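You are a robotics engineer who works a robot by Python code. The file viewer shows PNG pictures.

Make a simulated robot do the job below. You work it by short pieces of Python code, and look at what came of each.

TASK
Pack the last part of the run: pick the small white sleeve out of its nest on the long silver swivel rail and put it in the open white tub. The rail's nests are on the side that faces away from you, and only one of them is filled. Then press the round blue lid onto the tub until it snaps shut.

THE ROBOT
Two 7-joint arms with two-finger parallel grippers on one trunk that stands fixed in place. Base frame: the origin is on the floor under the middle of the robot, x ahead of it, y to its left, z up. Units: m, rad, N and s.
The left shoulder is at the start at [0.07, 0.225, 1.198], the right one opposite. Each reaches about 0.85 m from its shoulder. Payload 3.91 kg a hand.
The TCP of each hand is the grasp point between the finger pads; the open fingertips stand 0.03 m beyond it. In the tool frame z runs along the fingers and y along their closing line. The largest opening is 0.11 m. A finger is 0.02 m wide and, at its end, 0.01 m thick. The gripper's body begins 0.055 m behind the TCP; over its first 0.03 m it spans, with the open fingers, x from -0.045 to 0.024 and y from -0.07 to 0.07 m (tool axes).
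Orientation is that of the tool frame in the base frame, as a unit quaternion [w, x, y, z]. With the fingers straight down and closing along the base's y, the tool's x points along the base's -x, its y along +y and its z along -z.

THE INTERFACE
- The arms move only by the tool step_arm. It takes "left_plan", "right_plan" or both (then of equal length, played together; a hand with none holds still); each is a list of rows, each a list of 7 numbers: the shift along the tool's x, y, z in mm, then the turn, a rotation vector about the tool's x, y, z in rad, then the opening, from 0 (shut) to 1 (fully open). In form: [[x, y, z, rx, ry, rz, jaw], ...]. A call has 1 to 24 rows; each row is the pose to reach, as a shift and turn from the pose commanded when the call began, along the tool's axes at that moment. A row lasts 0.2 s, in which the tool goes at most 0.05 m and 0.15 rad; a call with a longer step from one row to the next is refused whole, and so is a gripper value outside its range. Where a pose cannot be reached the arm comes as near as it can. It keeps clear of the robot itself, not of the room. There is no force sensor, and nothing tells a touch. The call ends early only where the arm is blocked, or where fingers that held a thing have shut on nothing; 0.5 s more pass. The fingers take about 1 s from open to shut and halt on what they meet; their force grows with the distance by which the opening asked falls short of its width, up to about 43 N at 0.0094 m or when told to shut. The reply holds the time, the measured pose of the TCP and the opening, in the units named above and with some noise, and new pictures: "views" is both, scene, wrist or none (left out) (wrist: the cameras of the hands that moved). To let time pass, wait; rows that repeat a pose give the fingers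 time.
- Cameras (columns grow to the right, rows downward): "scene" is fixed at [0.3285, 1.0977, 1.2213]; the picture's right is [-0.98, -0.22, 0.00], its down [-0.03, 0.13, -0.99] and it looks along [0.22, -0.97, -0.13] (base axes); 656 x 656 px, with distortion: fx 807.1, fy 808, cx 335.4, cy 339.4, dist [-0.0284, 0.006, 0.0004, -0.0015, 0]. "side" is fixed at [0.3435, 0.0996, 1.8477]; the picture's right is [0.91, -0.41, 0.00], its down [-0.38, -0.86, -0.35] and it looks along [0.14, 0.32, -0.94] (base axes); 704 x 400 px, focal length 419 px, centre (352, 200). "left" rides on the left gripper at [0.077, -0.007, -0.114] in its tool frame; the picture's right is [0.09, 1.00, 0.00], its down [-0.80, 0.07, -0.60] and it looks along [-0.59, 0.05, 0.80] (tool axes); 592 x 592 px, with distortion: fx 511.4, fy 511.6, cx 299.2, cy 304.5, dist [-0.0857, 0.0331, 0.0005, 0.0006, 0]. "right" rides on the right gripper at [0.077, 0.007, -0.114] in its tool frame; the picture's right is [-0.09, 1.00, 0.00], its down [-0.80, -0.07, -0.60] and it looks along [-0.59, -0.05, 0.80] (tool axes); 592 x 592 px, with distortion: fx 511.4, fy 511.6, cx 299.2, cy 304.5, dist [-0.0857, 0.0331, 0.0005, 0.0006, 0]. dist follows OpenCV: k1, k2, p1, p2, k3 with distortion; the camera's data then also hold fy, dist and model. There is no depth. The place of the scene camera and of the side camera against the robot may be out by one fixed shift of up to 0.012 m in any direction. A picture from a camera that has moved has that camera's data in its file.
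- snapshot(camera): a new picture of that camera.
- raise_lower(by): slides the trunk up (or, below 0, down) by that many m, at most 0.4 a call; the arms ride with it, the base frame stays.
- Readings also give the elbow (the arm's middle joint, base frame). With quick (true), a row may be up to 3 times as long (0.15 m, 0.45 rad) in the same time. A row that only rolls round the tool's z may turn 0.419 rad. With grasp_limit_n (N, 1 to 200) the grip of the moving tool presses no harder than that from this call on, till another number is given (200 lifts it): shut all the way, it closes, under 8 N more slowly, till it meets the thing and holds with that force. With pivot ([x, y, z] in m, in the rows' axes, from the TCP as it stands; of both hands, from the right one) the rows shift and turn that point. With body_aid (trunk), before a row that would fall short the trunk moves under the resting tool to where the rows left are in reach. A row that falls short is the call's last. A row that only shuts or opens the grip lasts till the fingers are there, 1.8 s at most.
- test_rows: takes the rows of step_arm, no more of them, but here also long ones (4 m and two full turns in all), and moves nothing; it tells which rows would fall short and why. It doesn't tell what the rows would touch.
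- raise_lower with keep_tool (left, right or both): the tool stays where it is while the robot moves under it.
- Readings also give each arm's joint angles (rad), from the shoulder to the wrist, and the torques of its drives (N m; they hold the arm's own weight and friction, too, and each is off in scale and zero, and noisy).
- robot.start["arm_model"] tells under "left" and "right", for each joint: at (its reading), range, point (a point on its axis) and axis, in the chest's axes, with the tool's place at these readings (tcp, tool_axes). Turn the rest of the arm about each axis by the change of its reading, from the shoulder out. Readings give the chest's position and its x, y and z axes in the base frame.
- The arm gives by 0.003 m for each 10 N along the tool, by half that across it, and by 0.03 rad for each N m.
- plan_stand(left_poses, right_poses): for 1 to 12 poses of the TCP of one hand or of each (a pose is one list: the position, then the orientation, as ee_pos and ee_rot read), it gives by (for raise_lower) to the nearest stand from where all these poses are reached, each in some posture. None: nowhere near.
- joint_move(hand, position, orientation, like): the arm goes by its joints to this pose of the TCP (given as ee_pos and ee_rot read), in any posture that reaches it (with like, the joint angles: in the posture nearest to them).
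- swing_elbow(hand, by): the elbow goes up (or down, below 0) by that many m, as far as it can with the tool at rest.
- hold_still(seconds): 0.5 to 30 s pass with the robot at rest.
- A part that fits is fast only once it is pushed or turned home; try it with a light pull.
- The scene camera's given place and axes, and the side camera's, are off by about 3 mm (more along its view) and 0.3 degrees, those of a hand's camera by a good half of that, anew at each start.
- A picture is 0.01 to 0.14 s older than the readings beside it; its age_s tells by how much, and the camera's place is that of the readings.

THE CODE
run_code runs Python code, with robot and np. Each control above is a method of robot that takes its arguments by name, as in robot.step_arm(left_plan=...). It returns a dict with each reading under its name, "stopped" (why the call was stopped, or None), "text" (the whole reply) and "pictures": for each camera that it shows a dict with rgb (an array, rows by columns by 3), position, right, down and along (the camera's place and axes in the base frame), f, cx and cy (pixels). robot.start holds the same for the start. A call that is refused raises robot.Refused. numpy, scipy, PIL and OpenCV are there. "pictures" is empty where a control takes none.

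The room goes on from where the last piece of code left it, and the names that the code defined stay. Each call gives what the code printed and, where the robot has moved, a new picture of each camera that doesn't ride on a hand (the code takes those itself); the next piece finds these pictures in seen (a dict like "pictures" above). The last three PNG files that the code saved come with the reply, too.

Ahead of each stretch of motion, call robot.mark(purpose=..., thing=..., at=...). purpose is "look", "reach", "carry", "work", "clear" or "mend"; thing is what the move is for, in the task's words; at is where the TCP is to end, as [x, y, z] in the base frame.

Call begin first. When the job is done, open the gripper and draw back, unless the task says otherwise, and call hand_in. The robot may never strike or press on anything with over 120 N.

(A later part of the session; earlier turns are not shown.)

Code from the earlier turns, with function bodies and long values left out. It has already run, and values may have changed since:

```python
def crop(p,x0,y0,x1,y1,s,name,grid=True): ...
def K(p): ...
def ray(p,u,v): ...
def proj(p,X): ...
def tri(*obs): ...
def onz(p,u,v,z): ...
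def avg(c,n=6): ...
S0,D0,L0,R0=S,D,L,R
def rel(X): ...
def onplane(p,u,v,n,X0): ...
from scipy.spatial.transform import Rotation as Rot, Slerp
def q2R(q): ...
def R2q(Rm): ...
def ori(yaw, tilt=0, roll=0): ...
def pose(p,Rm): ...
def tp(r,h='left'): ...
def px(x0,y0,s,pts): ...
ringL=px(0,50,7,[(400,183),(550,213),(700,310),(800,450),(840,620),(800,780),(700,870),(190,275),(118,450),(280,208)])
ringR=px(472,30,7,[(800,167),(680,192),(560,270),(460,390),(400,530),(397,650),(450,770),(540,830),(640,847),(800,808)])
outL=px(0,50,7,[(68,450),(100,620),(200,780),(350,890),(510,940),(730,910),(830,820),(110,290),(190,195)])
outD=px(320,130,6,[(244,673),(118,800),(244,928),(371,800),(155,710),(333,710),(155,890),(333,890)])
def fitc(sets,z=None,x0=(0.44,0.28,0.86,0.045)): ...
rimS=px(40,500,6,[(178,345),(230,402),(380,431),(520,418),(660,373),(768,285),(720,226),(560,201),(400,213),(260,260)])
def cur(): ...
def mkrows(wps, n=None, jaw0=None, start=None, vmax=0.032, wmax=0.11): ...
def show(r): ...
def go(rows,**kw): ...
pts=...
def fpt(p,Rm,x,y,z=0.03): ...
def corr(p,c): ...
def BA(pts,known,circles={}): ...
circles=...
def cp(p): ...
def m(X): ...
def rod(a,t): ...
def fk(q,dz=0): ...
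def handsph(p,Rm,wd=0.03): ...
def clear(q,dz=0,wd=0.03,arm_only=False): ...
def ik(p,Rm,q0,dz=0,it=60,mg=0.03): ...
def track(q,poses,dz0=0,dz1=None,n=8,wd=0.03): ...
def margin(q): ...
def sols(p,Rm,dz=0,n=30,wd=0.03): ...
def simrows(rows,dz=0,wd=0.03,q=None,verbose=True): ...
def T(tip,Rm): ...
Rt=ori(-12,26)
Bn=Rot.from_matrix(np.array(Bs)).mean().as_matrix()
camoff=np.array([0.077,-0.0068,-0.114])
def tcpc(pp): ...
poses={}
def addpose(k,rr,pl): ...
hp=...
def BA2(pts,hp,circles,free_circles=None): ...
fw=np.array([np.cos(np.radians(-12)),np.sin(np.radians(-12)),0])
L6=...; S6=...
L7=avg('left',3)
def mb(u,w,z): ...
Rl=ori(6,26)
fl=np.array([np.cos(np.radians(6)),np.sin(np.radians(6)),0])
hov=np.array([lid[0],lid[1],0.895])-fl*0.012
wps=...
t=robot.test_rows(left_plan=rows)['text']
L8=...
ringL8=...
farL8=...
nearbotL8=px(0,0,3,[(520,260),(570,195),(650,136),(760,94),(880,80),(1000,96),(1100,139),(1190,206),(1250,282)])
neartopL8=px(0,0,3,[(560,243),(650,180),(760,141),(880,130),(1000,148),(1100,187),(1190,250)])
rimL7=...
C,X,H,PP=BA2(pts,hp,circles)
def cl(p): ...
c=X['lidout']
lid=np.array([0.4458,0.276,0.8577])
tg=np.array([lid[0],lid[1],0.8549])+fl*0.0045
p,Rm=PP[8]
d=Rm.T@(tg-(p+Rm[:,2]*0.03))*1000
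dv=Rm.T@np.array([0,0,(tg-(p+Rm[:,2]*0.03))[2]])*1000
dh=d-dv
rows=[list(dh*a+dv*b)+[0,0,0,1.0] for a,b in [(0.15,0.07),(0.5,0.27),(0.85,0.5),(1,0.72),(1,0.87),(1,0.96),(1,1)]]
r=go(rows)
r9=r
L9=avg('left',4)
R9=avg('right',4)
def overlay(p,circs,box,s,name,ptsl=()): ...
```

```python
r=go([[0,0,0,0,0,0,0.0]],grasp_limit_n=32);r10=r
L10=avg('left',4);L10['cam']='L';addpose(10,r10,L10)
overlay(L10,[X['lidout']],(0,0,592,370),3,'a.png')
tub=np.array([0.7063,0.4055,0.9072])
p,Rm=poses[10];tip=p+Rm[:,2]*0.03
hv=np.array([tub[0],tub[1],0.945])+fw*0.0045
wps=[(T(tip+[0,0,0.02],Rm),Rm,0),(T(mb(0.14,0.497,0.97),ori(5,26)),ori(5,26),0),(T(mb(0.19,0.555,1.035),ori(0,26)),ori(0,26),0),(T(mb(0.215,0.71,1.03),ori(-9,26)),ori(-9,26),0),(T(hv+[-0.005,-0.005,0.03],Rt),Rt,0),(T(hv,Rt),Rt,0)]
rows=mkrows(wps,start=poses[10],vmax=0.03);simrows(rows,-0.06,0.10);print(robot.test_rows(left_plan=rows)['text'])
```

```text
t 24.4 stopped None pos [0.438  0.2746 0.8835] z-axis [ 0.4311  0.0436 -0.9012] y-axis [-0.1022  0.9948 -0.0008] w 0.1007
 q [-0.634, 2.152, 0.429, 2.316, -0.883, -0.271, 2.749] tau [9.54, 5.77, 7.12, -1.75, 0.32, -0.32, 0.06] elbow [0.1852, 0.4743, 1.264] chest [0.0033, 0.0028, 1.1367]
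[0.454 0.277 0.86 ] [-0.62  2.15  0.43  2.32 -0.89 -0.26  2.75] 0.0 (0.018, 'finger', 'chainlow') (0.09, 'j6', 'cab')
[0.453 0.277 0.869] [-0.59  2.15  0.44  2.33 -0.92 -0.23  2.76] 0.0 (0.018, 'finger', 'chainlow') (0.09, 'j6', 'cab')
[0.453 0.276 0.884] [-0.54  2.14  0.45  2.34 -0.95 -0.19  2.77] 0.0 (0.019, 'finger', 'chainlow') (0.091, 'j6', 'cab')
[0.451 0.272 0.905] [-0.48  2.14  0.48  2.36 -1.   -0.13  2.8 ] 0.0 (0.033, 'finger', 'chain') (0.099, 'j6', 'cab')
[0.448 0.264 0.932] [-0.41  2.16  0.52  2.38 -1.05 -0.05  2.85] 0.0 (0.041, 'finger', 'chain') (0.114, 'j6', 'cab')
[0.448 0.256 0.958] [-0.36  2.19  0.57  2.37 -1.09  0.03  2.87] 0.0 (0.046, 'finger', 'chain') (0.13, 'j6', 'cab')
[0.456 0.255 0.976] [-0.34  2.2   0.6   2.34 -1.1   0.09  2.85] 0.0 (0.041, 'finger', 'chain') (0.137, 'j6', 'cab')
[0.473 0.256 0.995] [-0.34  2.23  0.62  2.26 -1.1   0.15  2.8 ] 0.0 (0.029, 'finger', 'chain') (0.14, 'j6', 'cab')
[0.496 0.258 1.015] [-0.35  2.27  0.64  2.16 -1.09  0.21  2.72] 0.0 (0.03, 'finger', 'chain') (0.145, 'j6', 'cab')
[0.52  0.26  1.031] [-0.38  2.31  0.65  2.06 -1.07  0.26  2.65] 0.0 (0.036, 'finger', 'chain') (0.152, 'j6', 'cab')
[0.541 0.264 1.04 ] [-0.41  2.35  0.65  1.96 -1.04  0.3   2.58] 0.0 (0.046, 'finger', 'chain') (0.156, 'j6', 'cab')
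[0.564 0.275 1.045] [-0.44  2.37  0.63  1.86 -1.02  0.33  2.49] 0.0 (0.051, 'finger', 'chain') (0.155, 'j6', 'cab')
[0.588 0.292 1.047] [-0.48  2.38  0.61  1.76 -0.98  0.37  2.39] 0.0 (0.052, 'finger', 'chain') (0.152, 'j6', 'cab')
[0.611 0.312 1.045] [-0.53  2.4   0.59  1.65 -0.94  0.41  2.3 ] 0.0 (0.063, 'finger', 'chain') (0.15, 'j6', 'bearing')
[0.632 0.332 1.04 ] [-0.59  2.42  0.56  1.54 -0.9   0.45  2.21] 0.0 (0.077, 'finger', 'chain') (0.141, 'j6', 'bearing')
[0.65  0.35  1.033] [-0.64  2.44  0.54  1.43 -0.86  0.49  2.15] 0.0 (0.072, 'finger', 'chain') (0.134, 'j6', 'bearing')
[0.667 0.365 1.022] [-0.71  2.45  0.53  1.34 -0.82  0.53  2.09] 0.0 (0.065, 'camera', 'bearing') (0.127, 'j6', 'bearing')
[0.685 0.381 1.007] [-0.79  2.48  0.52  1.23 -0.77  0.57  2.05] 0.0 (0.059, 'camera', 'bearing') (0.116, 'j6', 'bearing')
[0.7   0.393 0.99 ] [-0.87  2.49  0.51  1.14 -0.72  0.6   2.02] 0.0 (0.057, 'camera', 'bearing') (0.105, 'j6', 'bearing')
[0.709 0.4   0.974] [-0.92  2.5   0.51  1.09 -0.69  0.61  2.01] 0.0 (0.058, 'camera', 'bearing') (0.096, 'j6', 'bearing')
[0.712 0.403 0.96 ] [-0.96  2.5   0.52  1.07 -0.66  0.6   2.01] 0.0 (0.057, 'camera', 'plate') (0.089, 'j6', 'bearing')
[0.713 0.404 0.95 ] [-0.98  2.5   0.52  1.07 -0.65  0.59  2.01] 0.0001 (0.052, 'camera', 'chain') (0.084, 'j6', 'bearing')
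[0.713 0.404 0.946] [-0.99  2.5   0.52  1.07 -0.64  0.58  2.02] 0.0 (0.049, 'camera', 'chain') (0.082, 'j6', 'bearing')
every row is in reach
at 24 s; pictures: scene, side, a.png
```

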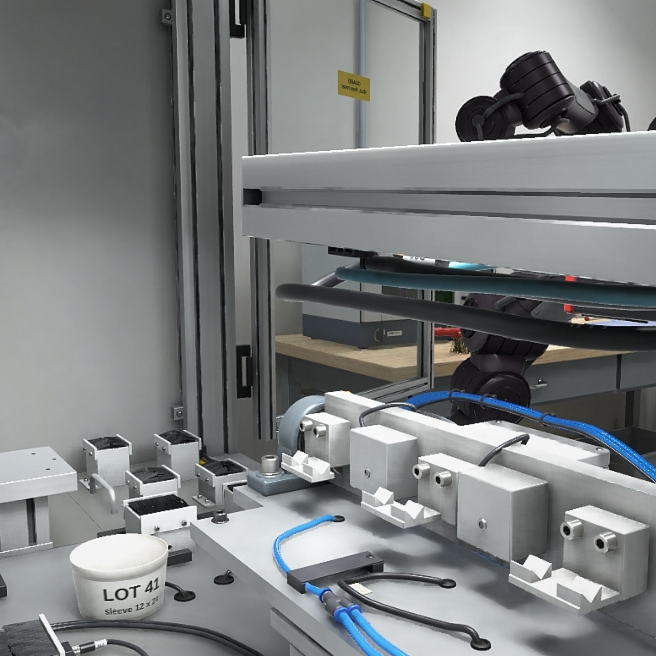

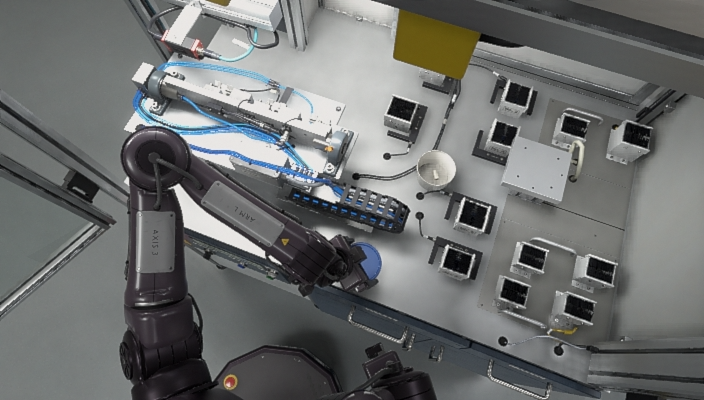

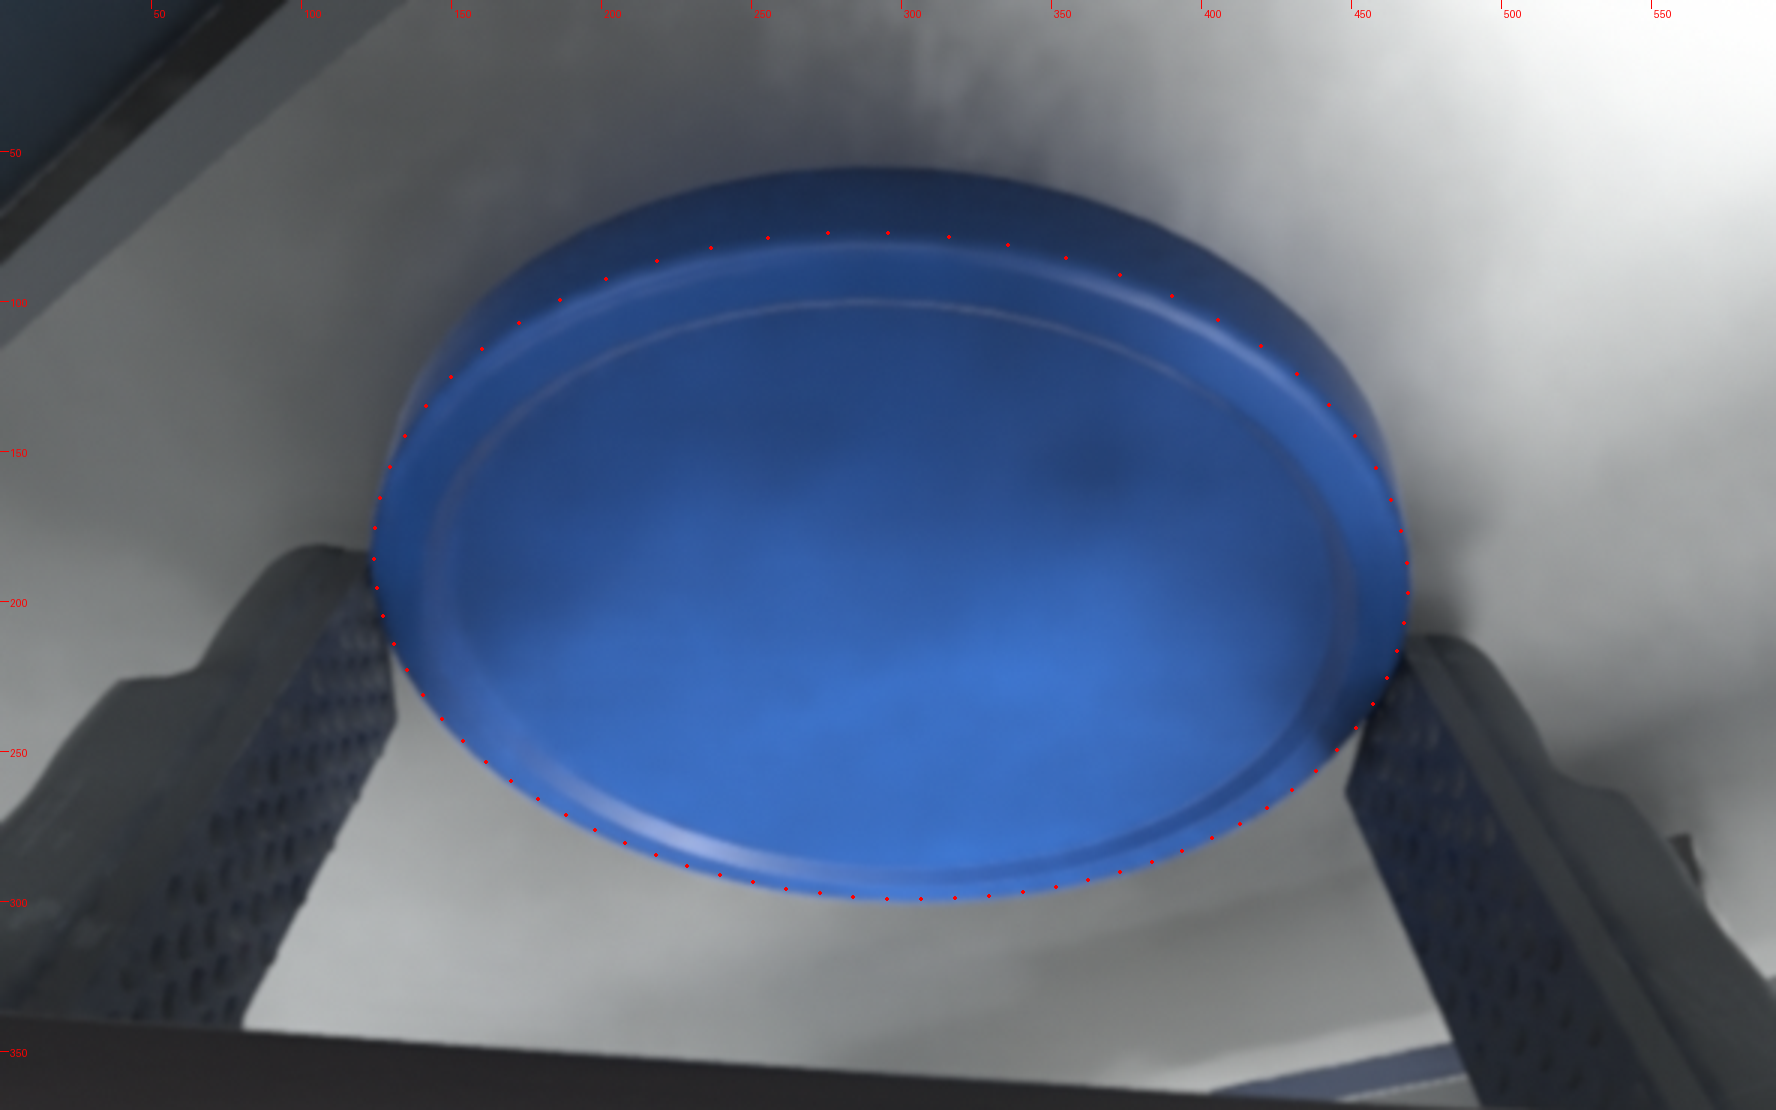

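```python
hv=np.array([tub[0],tub[1],0.927])+fw*0.005
wps[-2]=(T(hv+[-0.006,-0.005,0.045],Rt),Rt,0);wps[-1]=(T(hv,Rt),Rt,0)
rows=mkrows(wps,start=poses[10],vmax=0.03)
t=robot.test_rows(left_plan=rows)['text'];print(t,len(rows))
if t=='every row is in reach':
    robot.mark(purpose='carry',thing='round blue lid',at=T(hv-[0,0,0.018],Rt).tolist())
    r=go(rows);r11=r
    L11=avg('left',4);L11['cam']='L';addpose(11,r11,L11);S11=avg('scene',4);S11['cam']='S'
    print('tip',poses[11][0]+poses[11][1][:,2]*0.03,hv)
    overlay(L11,[X['tub']],(0,0,592,370),3,'a.png');crop(S11,40,480,220,640,7,'b.png')
```

```text
every row is in reach 24
t 29.7 stopped None pos [0.7008 0.4084 0.9542] z-axis [ 0.4355 -0.087  -0.896 ] y-axis [0.2071 0.9783 0.0057] w 0.1007
 q [-1.037, 2.47, 0.586, 1.063, -0.668, 0.532, 1.976] tau [18.84, 3.76, 6.2, -5.11, 0.69, -0.22, 0.03] elbow [0.2878, 0.4027, 1.2465] chest [0.0049, 0.0032, 1.1374]
tip [0.7137 0.4054 0.9273] [0.7112 0.4045 0.927 ]
at 30 s; pictures: scene, side, a.png, b.png
```

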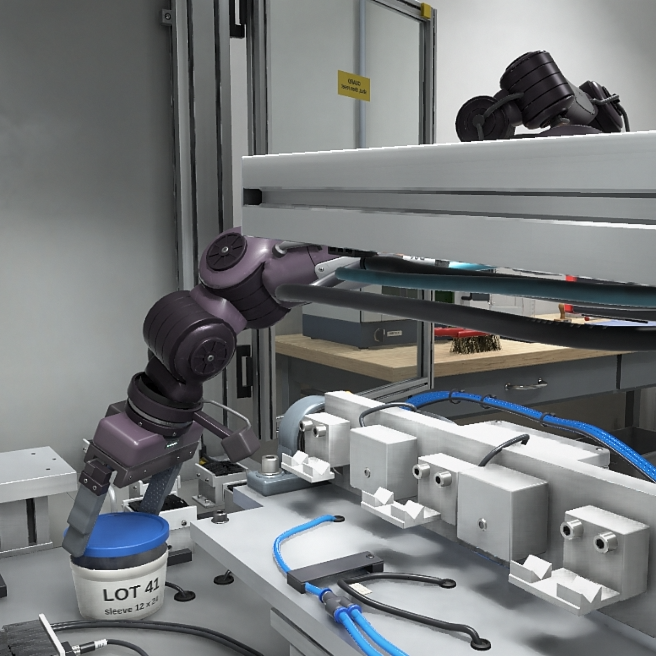

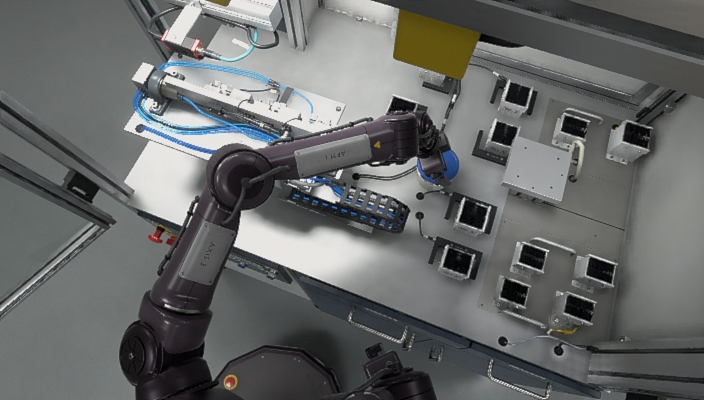

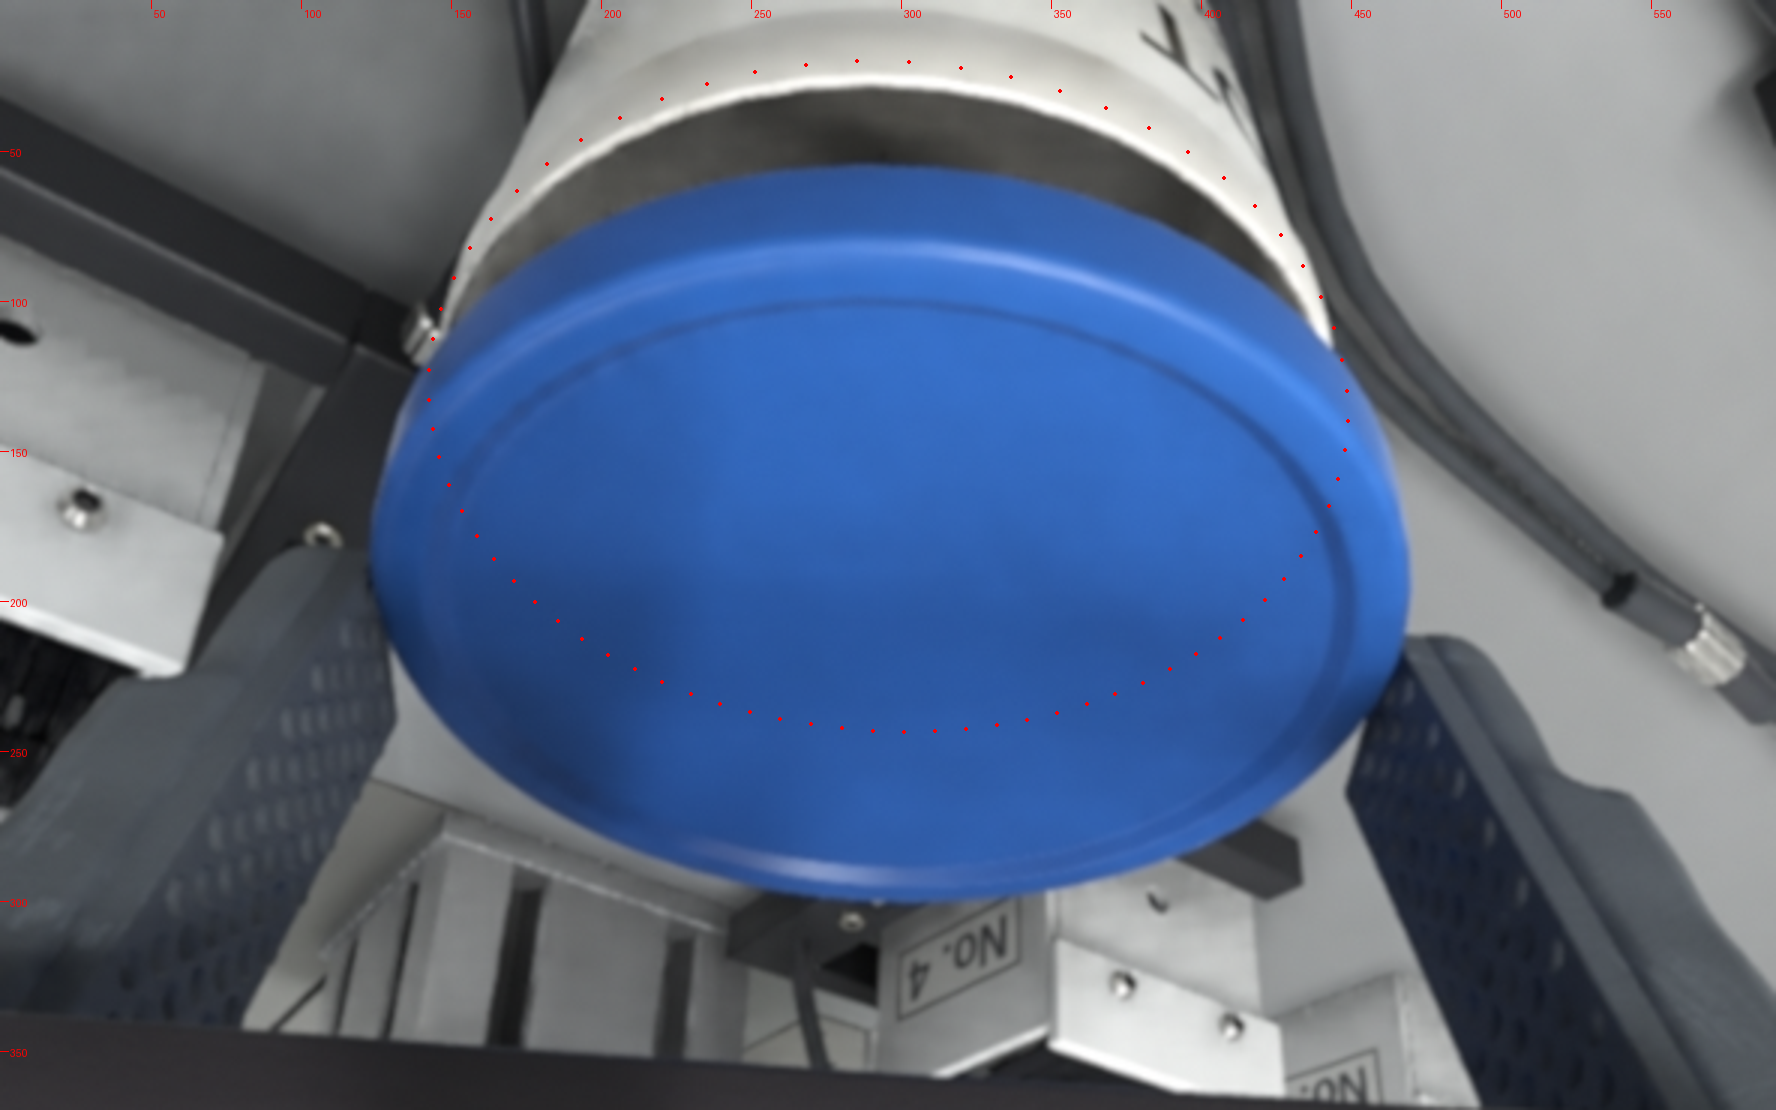

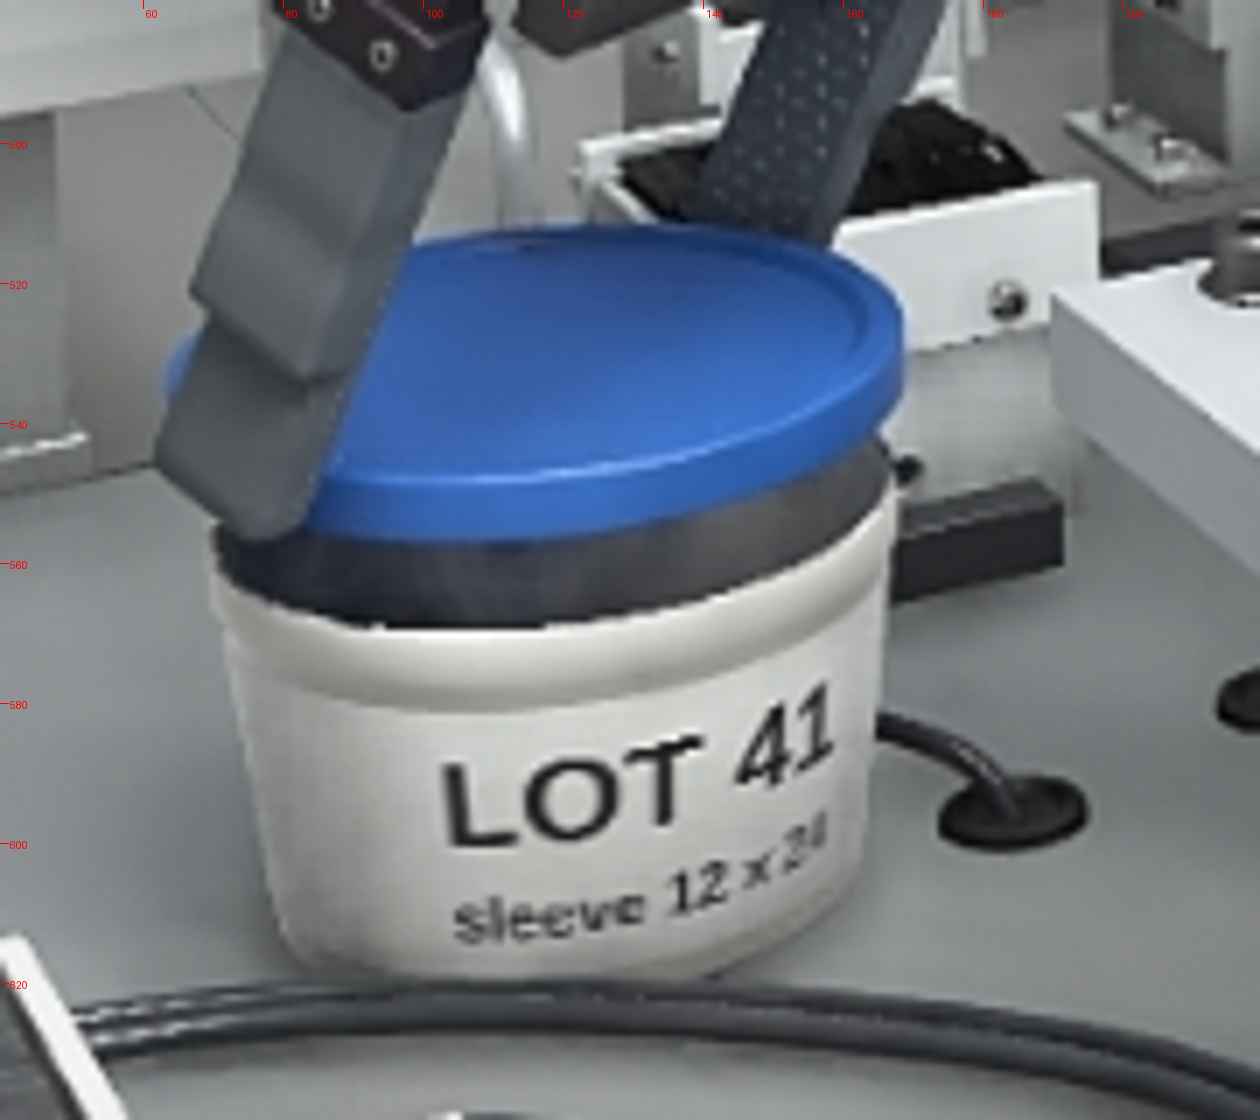

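```python
rimL11=px(0,0,3,[(450,300),(490,228),(560,166),(650,117),(760,84),(880,73),(1000,87),(1100,121),(1200,176),(1280,255),(1327,335)])
lbL11=px(0,0,3,[(470,305),(550,245),(650,201),(760,173),(880,164),(1000,175),(1100,202),(1200,247),(1290,308)])
lbS11=px(40,480,7,[(330,536),(420,543),(520,541),(620,528),(720,503),(820,466),(880,425)])
ltS11=px(40,480,7,[(165,380),(190,335),(430,242),(520,229),(640,223),(760,233),(850,260),(902,315)])
ltL11=px(0,0,3,[(371,550),(400,665),(480,765),(600,840),(750,888),(900,903),(1050,892),(1200,846),(1320,770),(1409,590)])
rimS11=px(40,480,7,[(212,550),(260,598),(350,622),(450,629),(560,623),(680,600),(790,560),(860,515),(893,470)])
circles['tub'][1].extend([(L11,rimL11),(S11,rimS11)])
circles['lb']=([0.708,0.406,0.921,0.0503],[(L11,lbL11),(S11,lbS11)])
circles['lt']=([0.708,0.406,0.929,0.0503],[(L11,ltL11),(S11,ltS11)])
pts['bs1'].append((L11,27,169));pts['h1'].append((L11,107,179))
C,X,H,PP=BA2(pts,hp,circles)
for n in ['tub','bot','lb','lt','lidout','grom','grom3']: print(n,X[n])
p,Rm=PP[11];print('tip',p+Rm[:,2]*0.03,p-poses[11][0],Rm[:,2],Rm[:,1])
a=fitc([(cl(L11),rimL11),(cl(S11),rimS11+rimS)],x0=X['tub']);print(a)
from PIL import ImageDraw
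overlay(S11,[X['tub'],X['lb'],X['lt']],(40,480,220,640),7,'b.png');overlay(L11,[X['tub'],X['lb'],X['lt']],(0,0,592,370),3,'a.png')
```

```text
rms 0.6583500953018153 max 2.8795615527352294
L [1.1 1.8 3.3 3.3 0.  0.4]
R [-0.2  0.2  2.3 -0.2 -0.2  0.6]
S [-1.8  5.5  3.3 -0.9 -1.6  1.8]
D [ 1.1  2.3  3.9 -2.1 -0.7 -2. ]
tub [0.7041 0.4058 0.9094 0.0465]
bot [0.7037 0.4059 0.8555 0.0384]
lb [0.7055 0.4065 0.9229 0.0495]
lt [0.7053 0.4068 0.932  0.0492]
lidout [0.4447 0.2759 0.8586 0.0498]
grom [0.6514 0.3717 0.8528]
grom3 [0.6177 0.5034 0.8657]
tip [0.7126 0.4057 0.9277] [-0.0011  0.0003  0.0004] [ 0.435  -0.0873 -0.8962] [0.2077 0.9782 0.0056]
(array([0.7043, 0.4059, 0.9092, 0.0465]), np.float64(0.00108))
at 30 s; pictures: b.png, a.png
```

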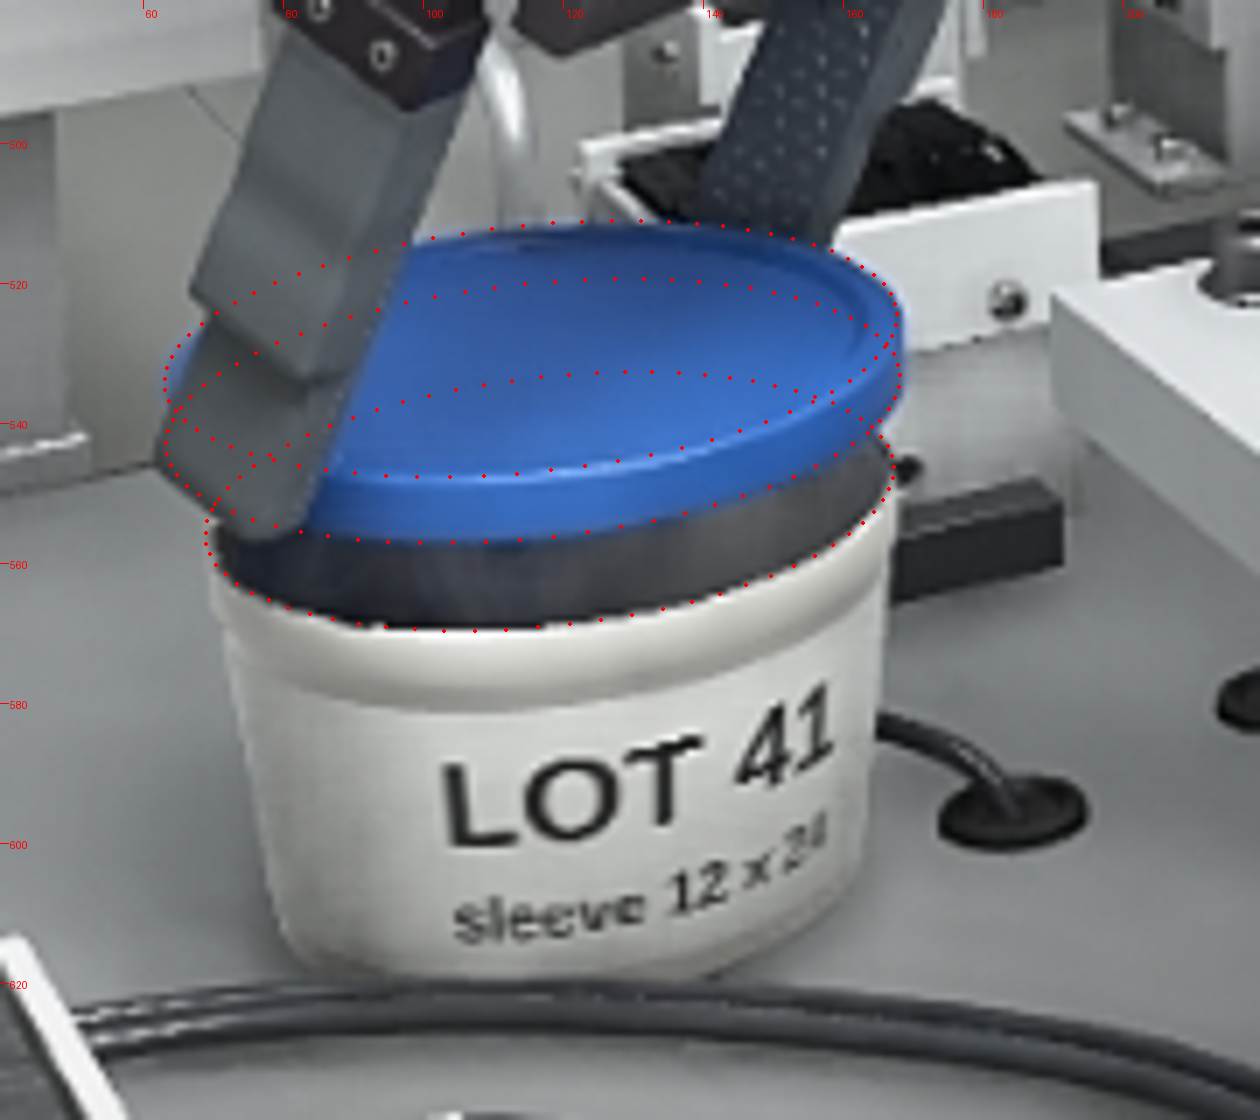

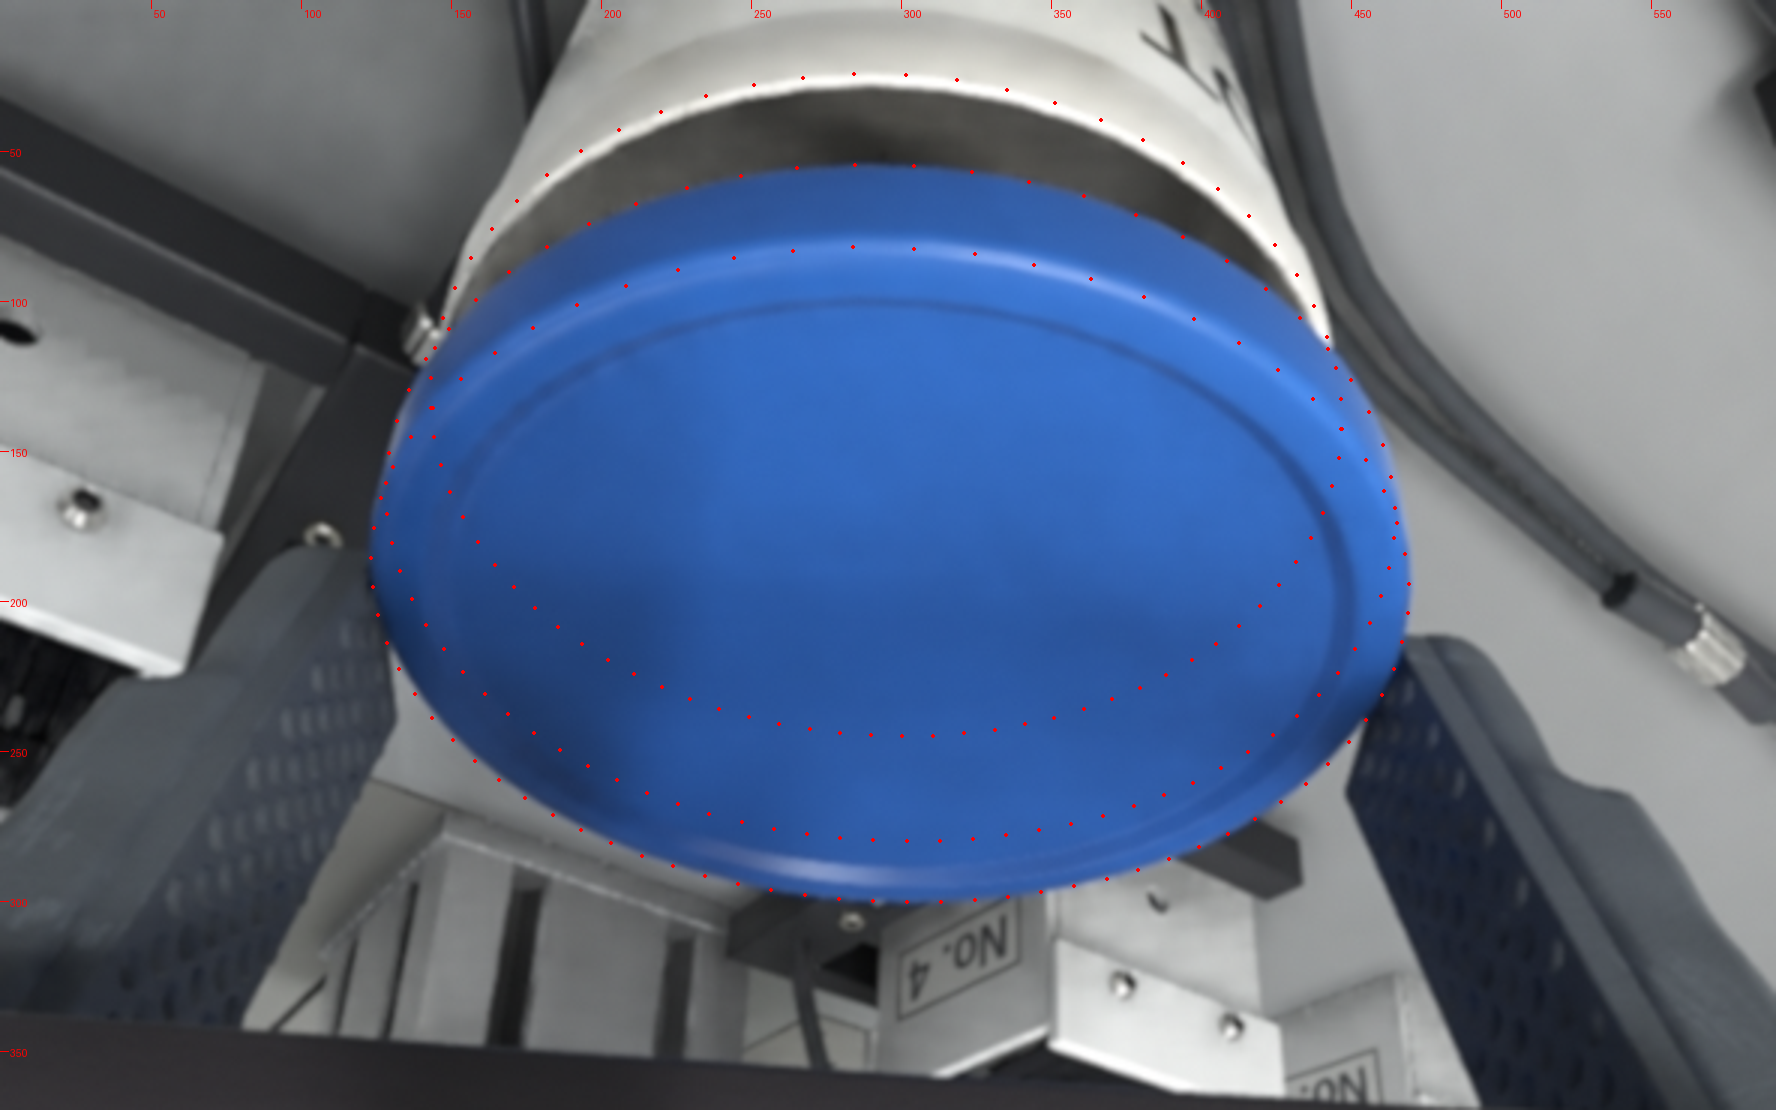

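```python
p,Rm=PP[11];lc=np.array([0.7055,0.4066,0.927]);lt=Rm.T@(lc-p);print(lt)
Rg=ori(-11.8,25.85)
def lidpose(c): return c-Rg@lt
c1=lc+[-0.0017,-0.0008,0]
rv=Rot.from_matrix(Rm.T@Rg).as_rotvec()
rows=[list(Rm.T@(lidpose(c1-[0,0,dz/1000])-p)*1000)+list(rv)+[0] for dz in [2,6,10,13,15.5,17.5,18.5]]
robot.mark(purpose='carry',thing='round blue lid',at=lidpose(c1-[0,0,0.0185]).tolist())
r=go(rows);r12=r
L12=avg('left',4);L12['cam']='L';addpose(12,r12,L12);S12=avg('scene',4);S12['cam']='S'
print('lid c',poses[12][0]+poses[12][1]@lt-(poses[11][0]+poses[11][1]@lt))
def force(r,rref):
    q=np.array(r['left_joint angles']);a,B,J,A=fk(q,-0.06);a=a+B[:,2]*0.03
    Jv=np.cross(A,a-J);dt=np.array(r['left_joint torques'])-np.array(rref['left_joint torques'])
    return np.linalg.lstsq(Jv,dt,rcond=None)[0].round(1),dt.round(2)
print(force(r12,r11))
e=np.r_[X['tub'][:2],X['lb'][2]-0.0185,X['lb'][3]]
overlay(S12,[e],(40,480,220,640),7,'b.png');overlay(L12,[],(0,0,592,370),3,'a.png')
```

```text
[ 0.0067 -0.0006  0.0275]
t 31.3 stopped None pos [0.6983 0.4068 0.9374] z-axis [ 0.4242 -0.0895 -0.9011] y-axis [ 0.1988  0.98   -0.0037] w 0.1007
 q [-1.073, 2.47, 0.592, 1.058, -0.654, 0.524, 1.988] tau [18.04, 4.13, 5.38, -5.02, 0.29, 0.05, 0.09] elbow [0.2898, 0.4061, 1.2411] chest [0.005, 0.0031, 1.1374]
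lid c [-0.0027 -0.0004 -0.0175]
(array([-0.2,  0.1, -1.2]), array([-0.8 ,  0.37, -0.82,  0.09, -0.4 ,  0.27,  0.06]))
at 31 s; pictures: scene, side, b.png, a.png
```

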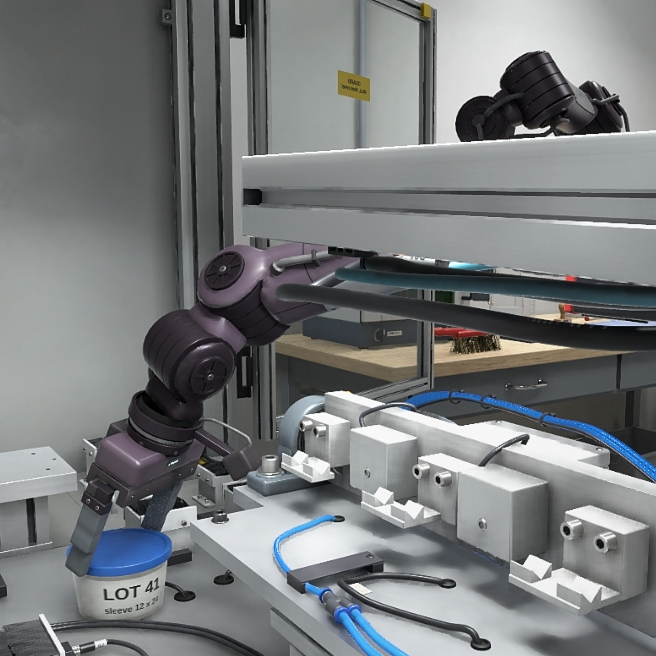

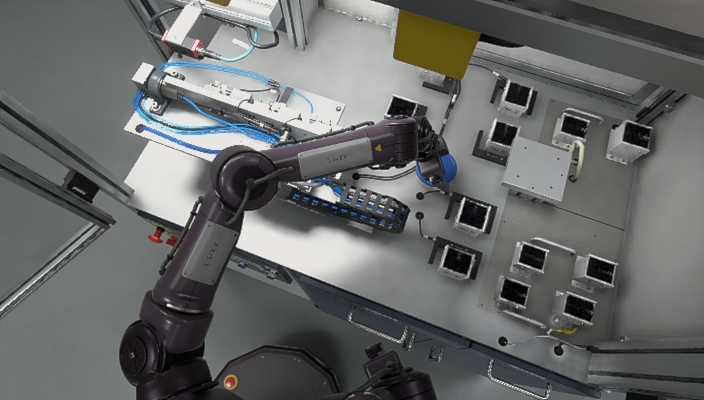

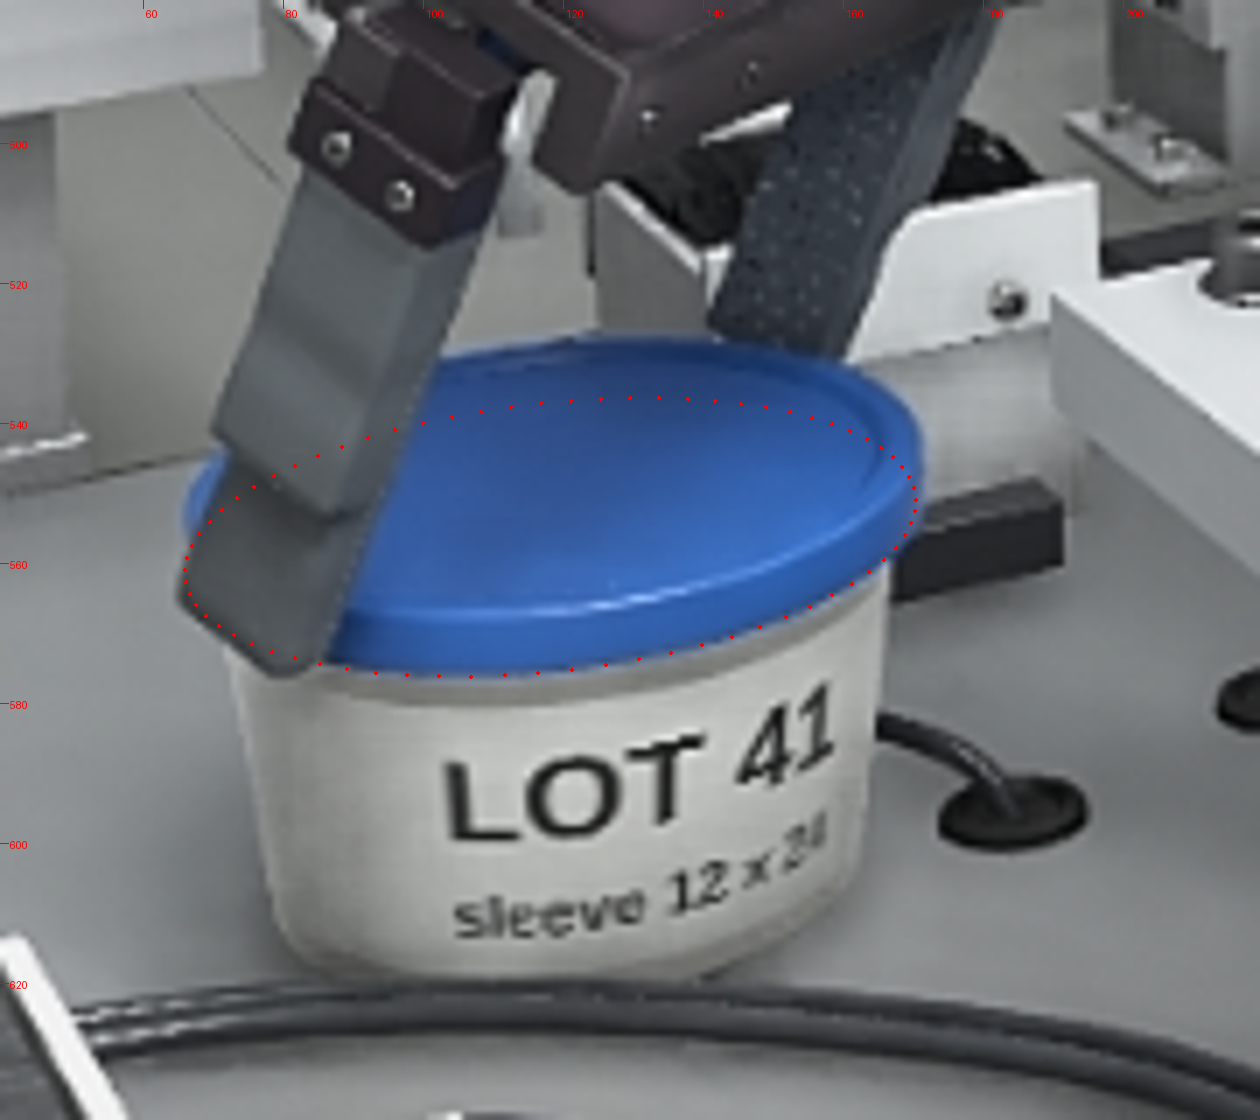

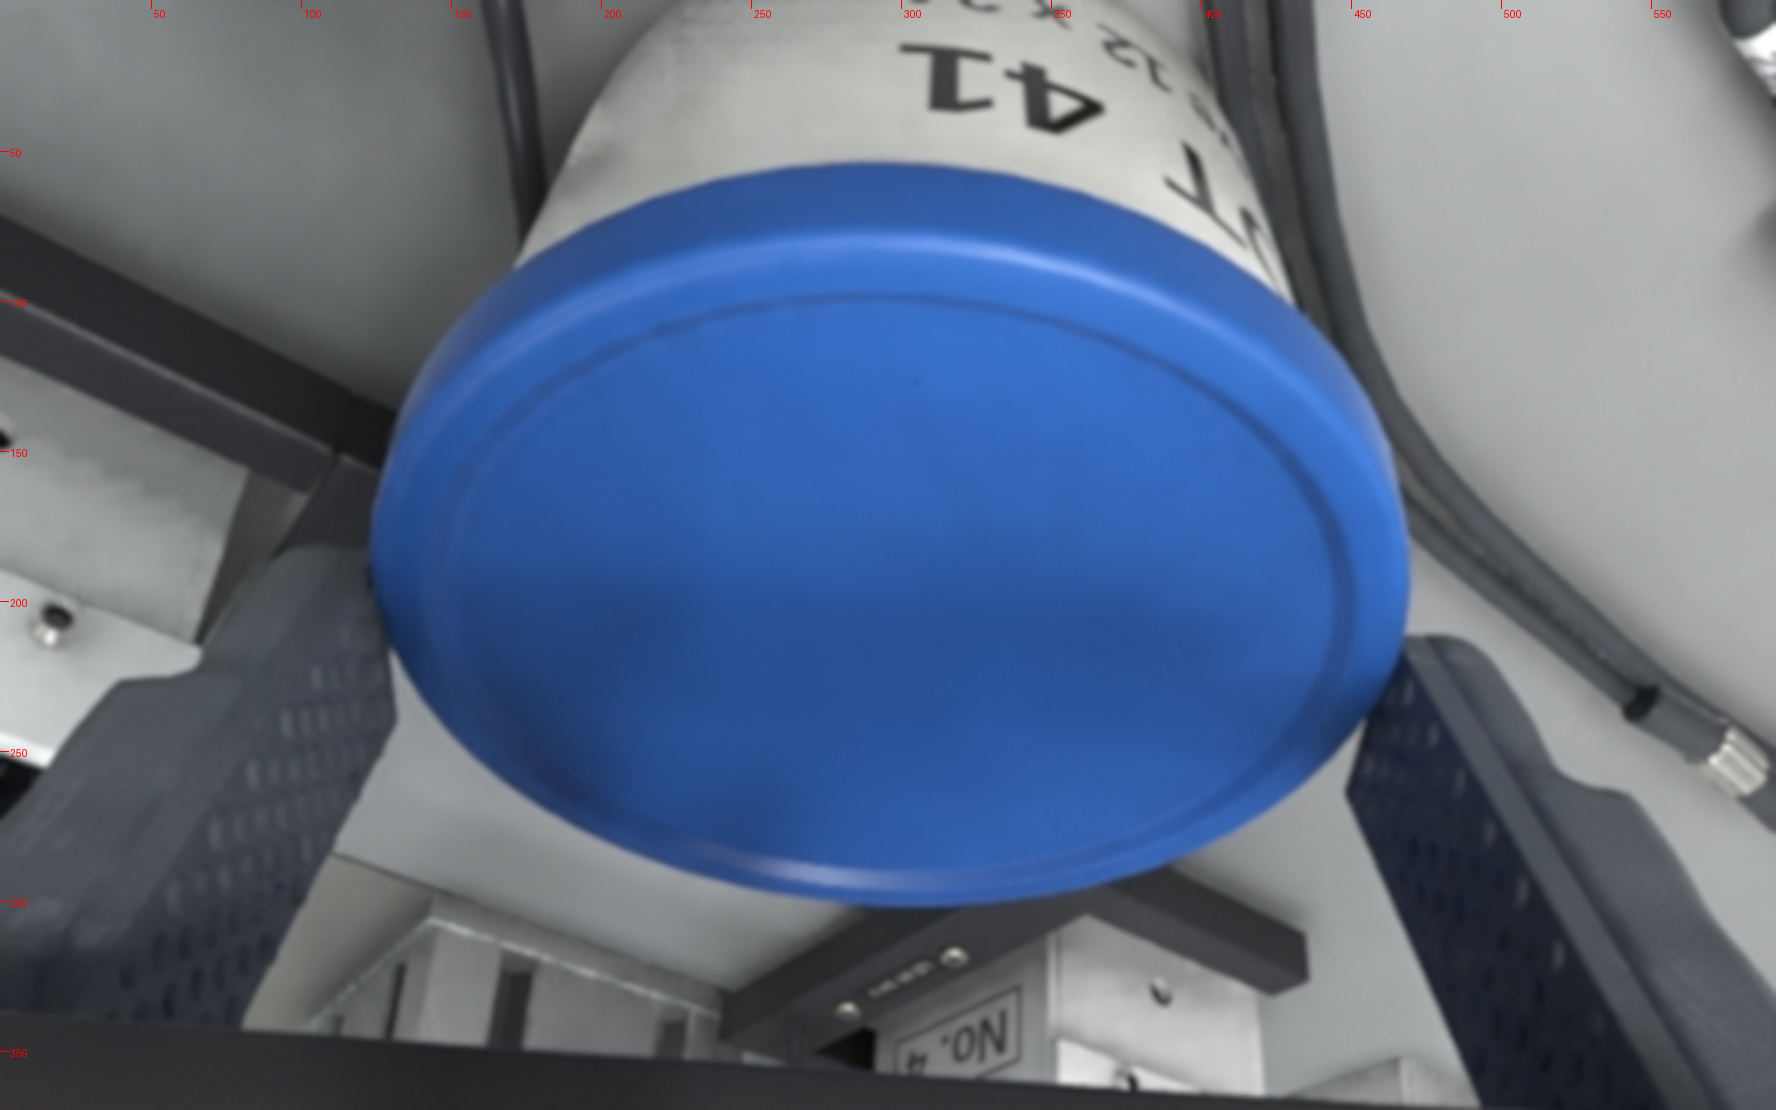

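```python
p,Rm=poses[12]
def vrow(dz,f=0.0,j=0.0): return list(Rg.T@(np.array([0,0,dz])+fw*f))+[0,0,0,j]
rows=[vrow(-d,0.13*max(0,d-2)) for d in [2,4,6,8,10,11]]
t=robot.test_rows(left_plan=rows)['text'];print(t)
robot.mark(purpose='work',thing='round blue lid',at=(p-[0,0,0.004]).tolist())
r=go(rows,grasp_limit_n=43);r13=r
L13=avg('left',4);L13['cam']='L';addpose(13,r13,L13);S13=avg('scene',4);S13['cam']='S'
print('lid c',poses[13][0]+poses[13][1]@lt-(poses[11][0]+poses[11][1]@lt))
print(force(r13,r11))
overlay(S13,[e],(40,480,220,640),7,'b.png');overlay(L13,[],(0,0,592,370),3,'a.png')
```

```text
every row is in reach
t 32.8 stopped None pos [0.6997 0.4069 0.9324] z-axis [ 0.4335 -0.0884 -0.8968] y-axis [ 0.1984  0.9801 -0.0007] w 0.1009
 q [-1.087, 2.47, 0.597, 1.051, -0.639, 0.513, 1.991] tau [9.94, 3.37, 3.19, -0.28, -0.33, 0.76, 0.1] elbow [0.2954, 0.4043, 1.2349] chest [0.0023, 0.0011, 1.1382]
lid c [-0.0013 -0.0007 -0.0211]
(array([ -0.6,  -2.2, -13.8]), array([-8.9 , -0.39, -3.01,  4.83, -1.02,  0.98,  0.07]))
at 33 s; pictures: scene, side, b.png, a.png
```

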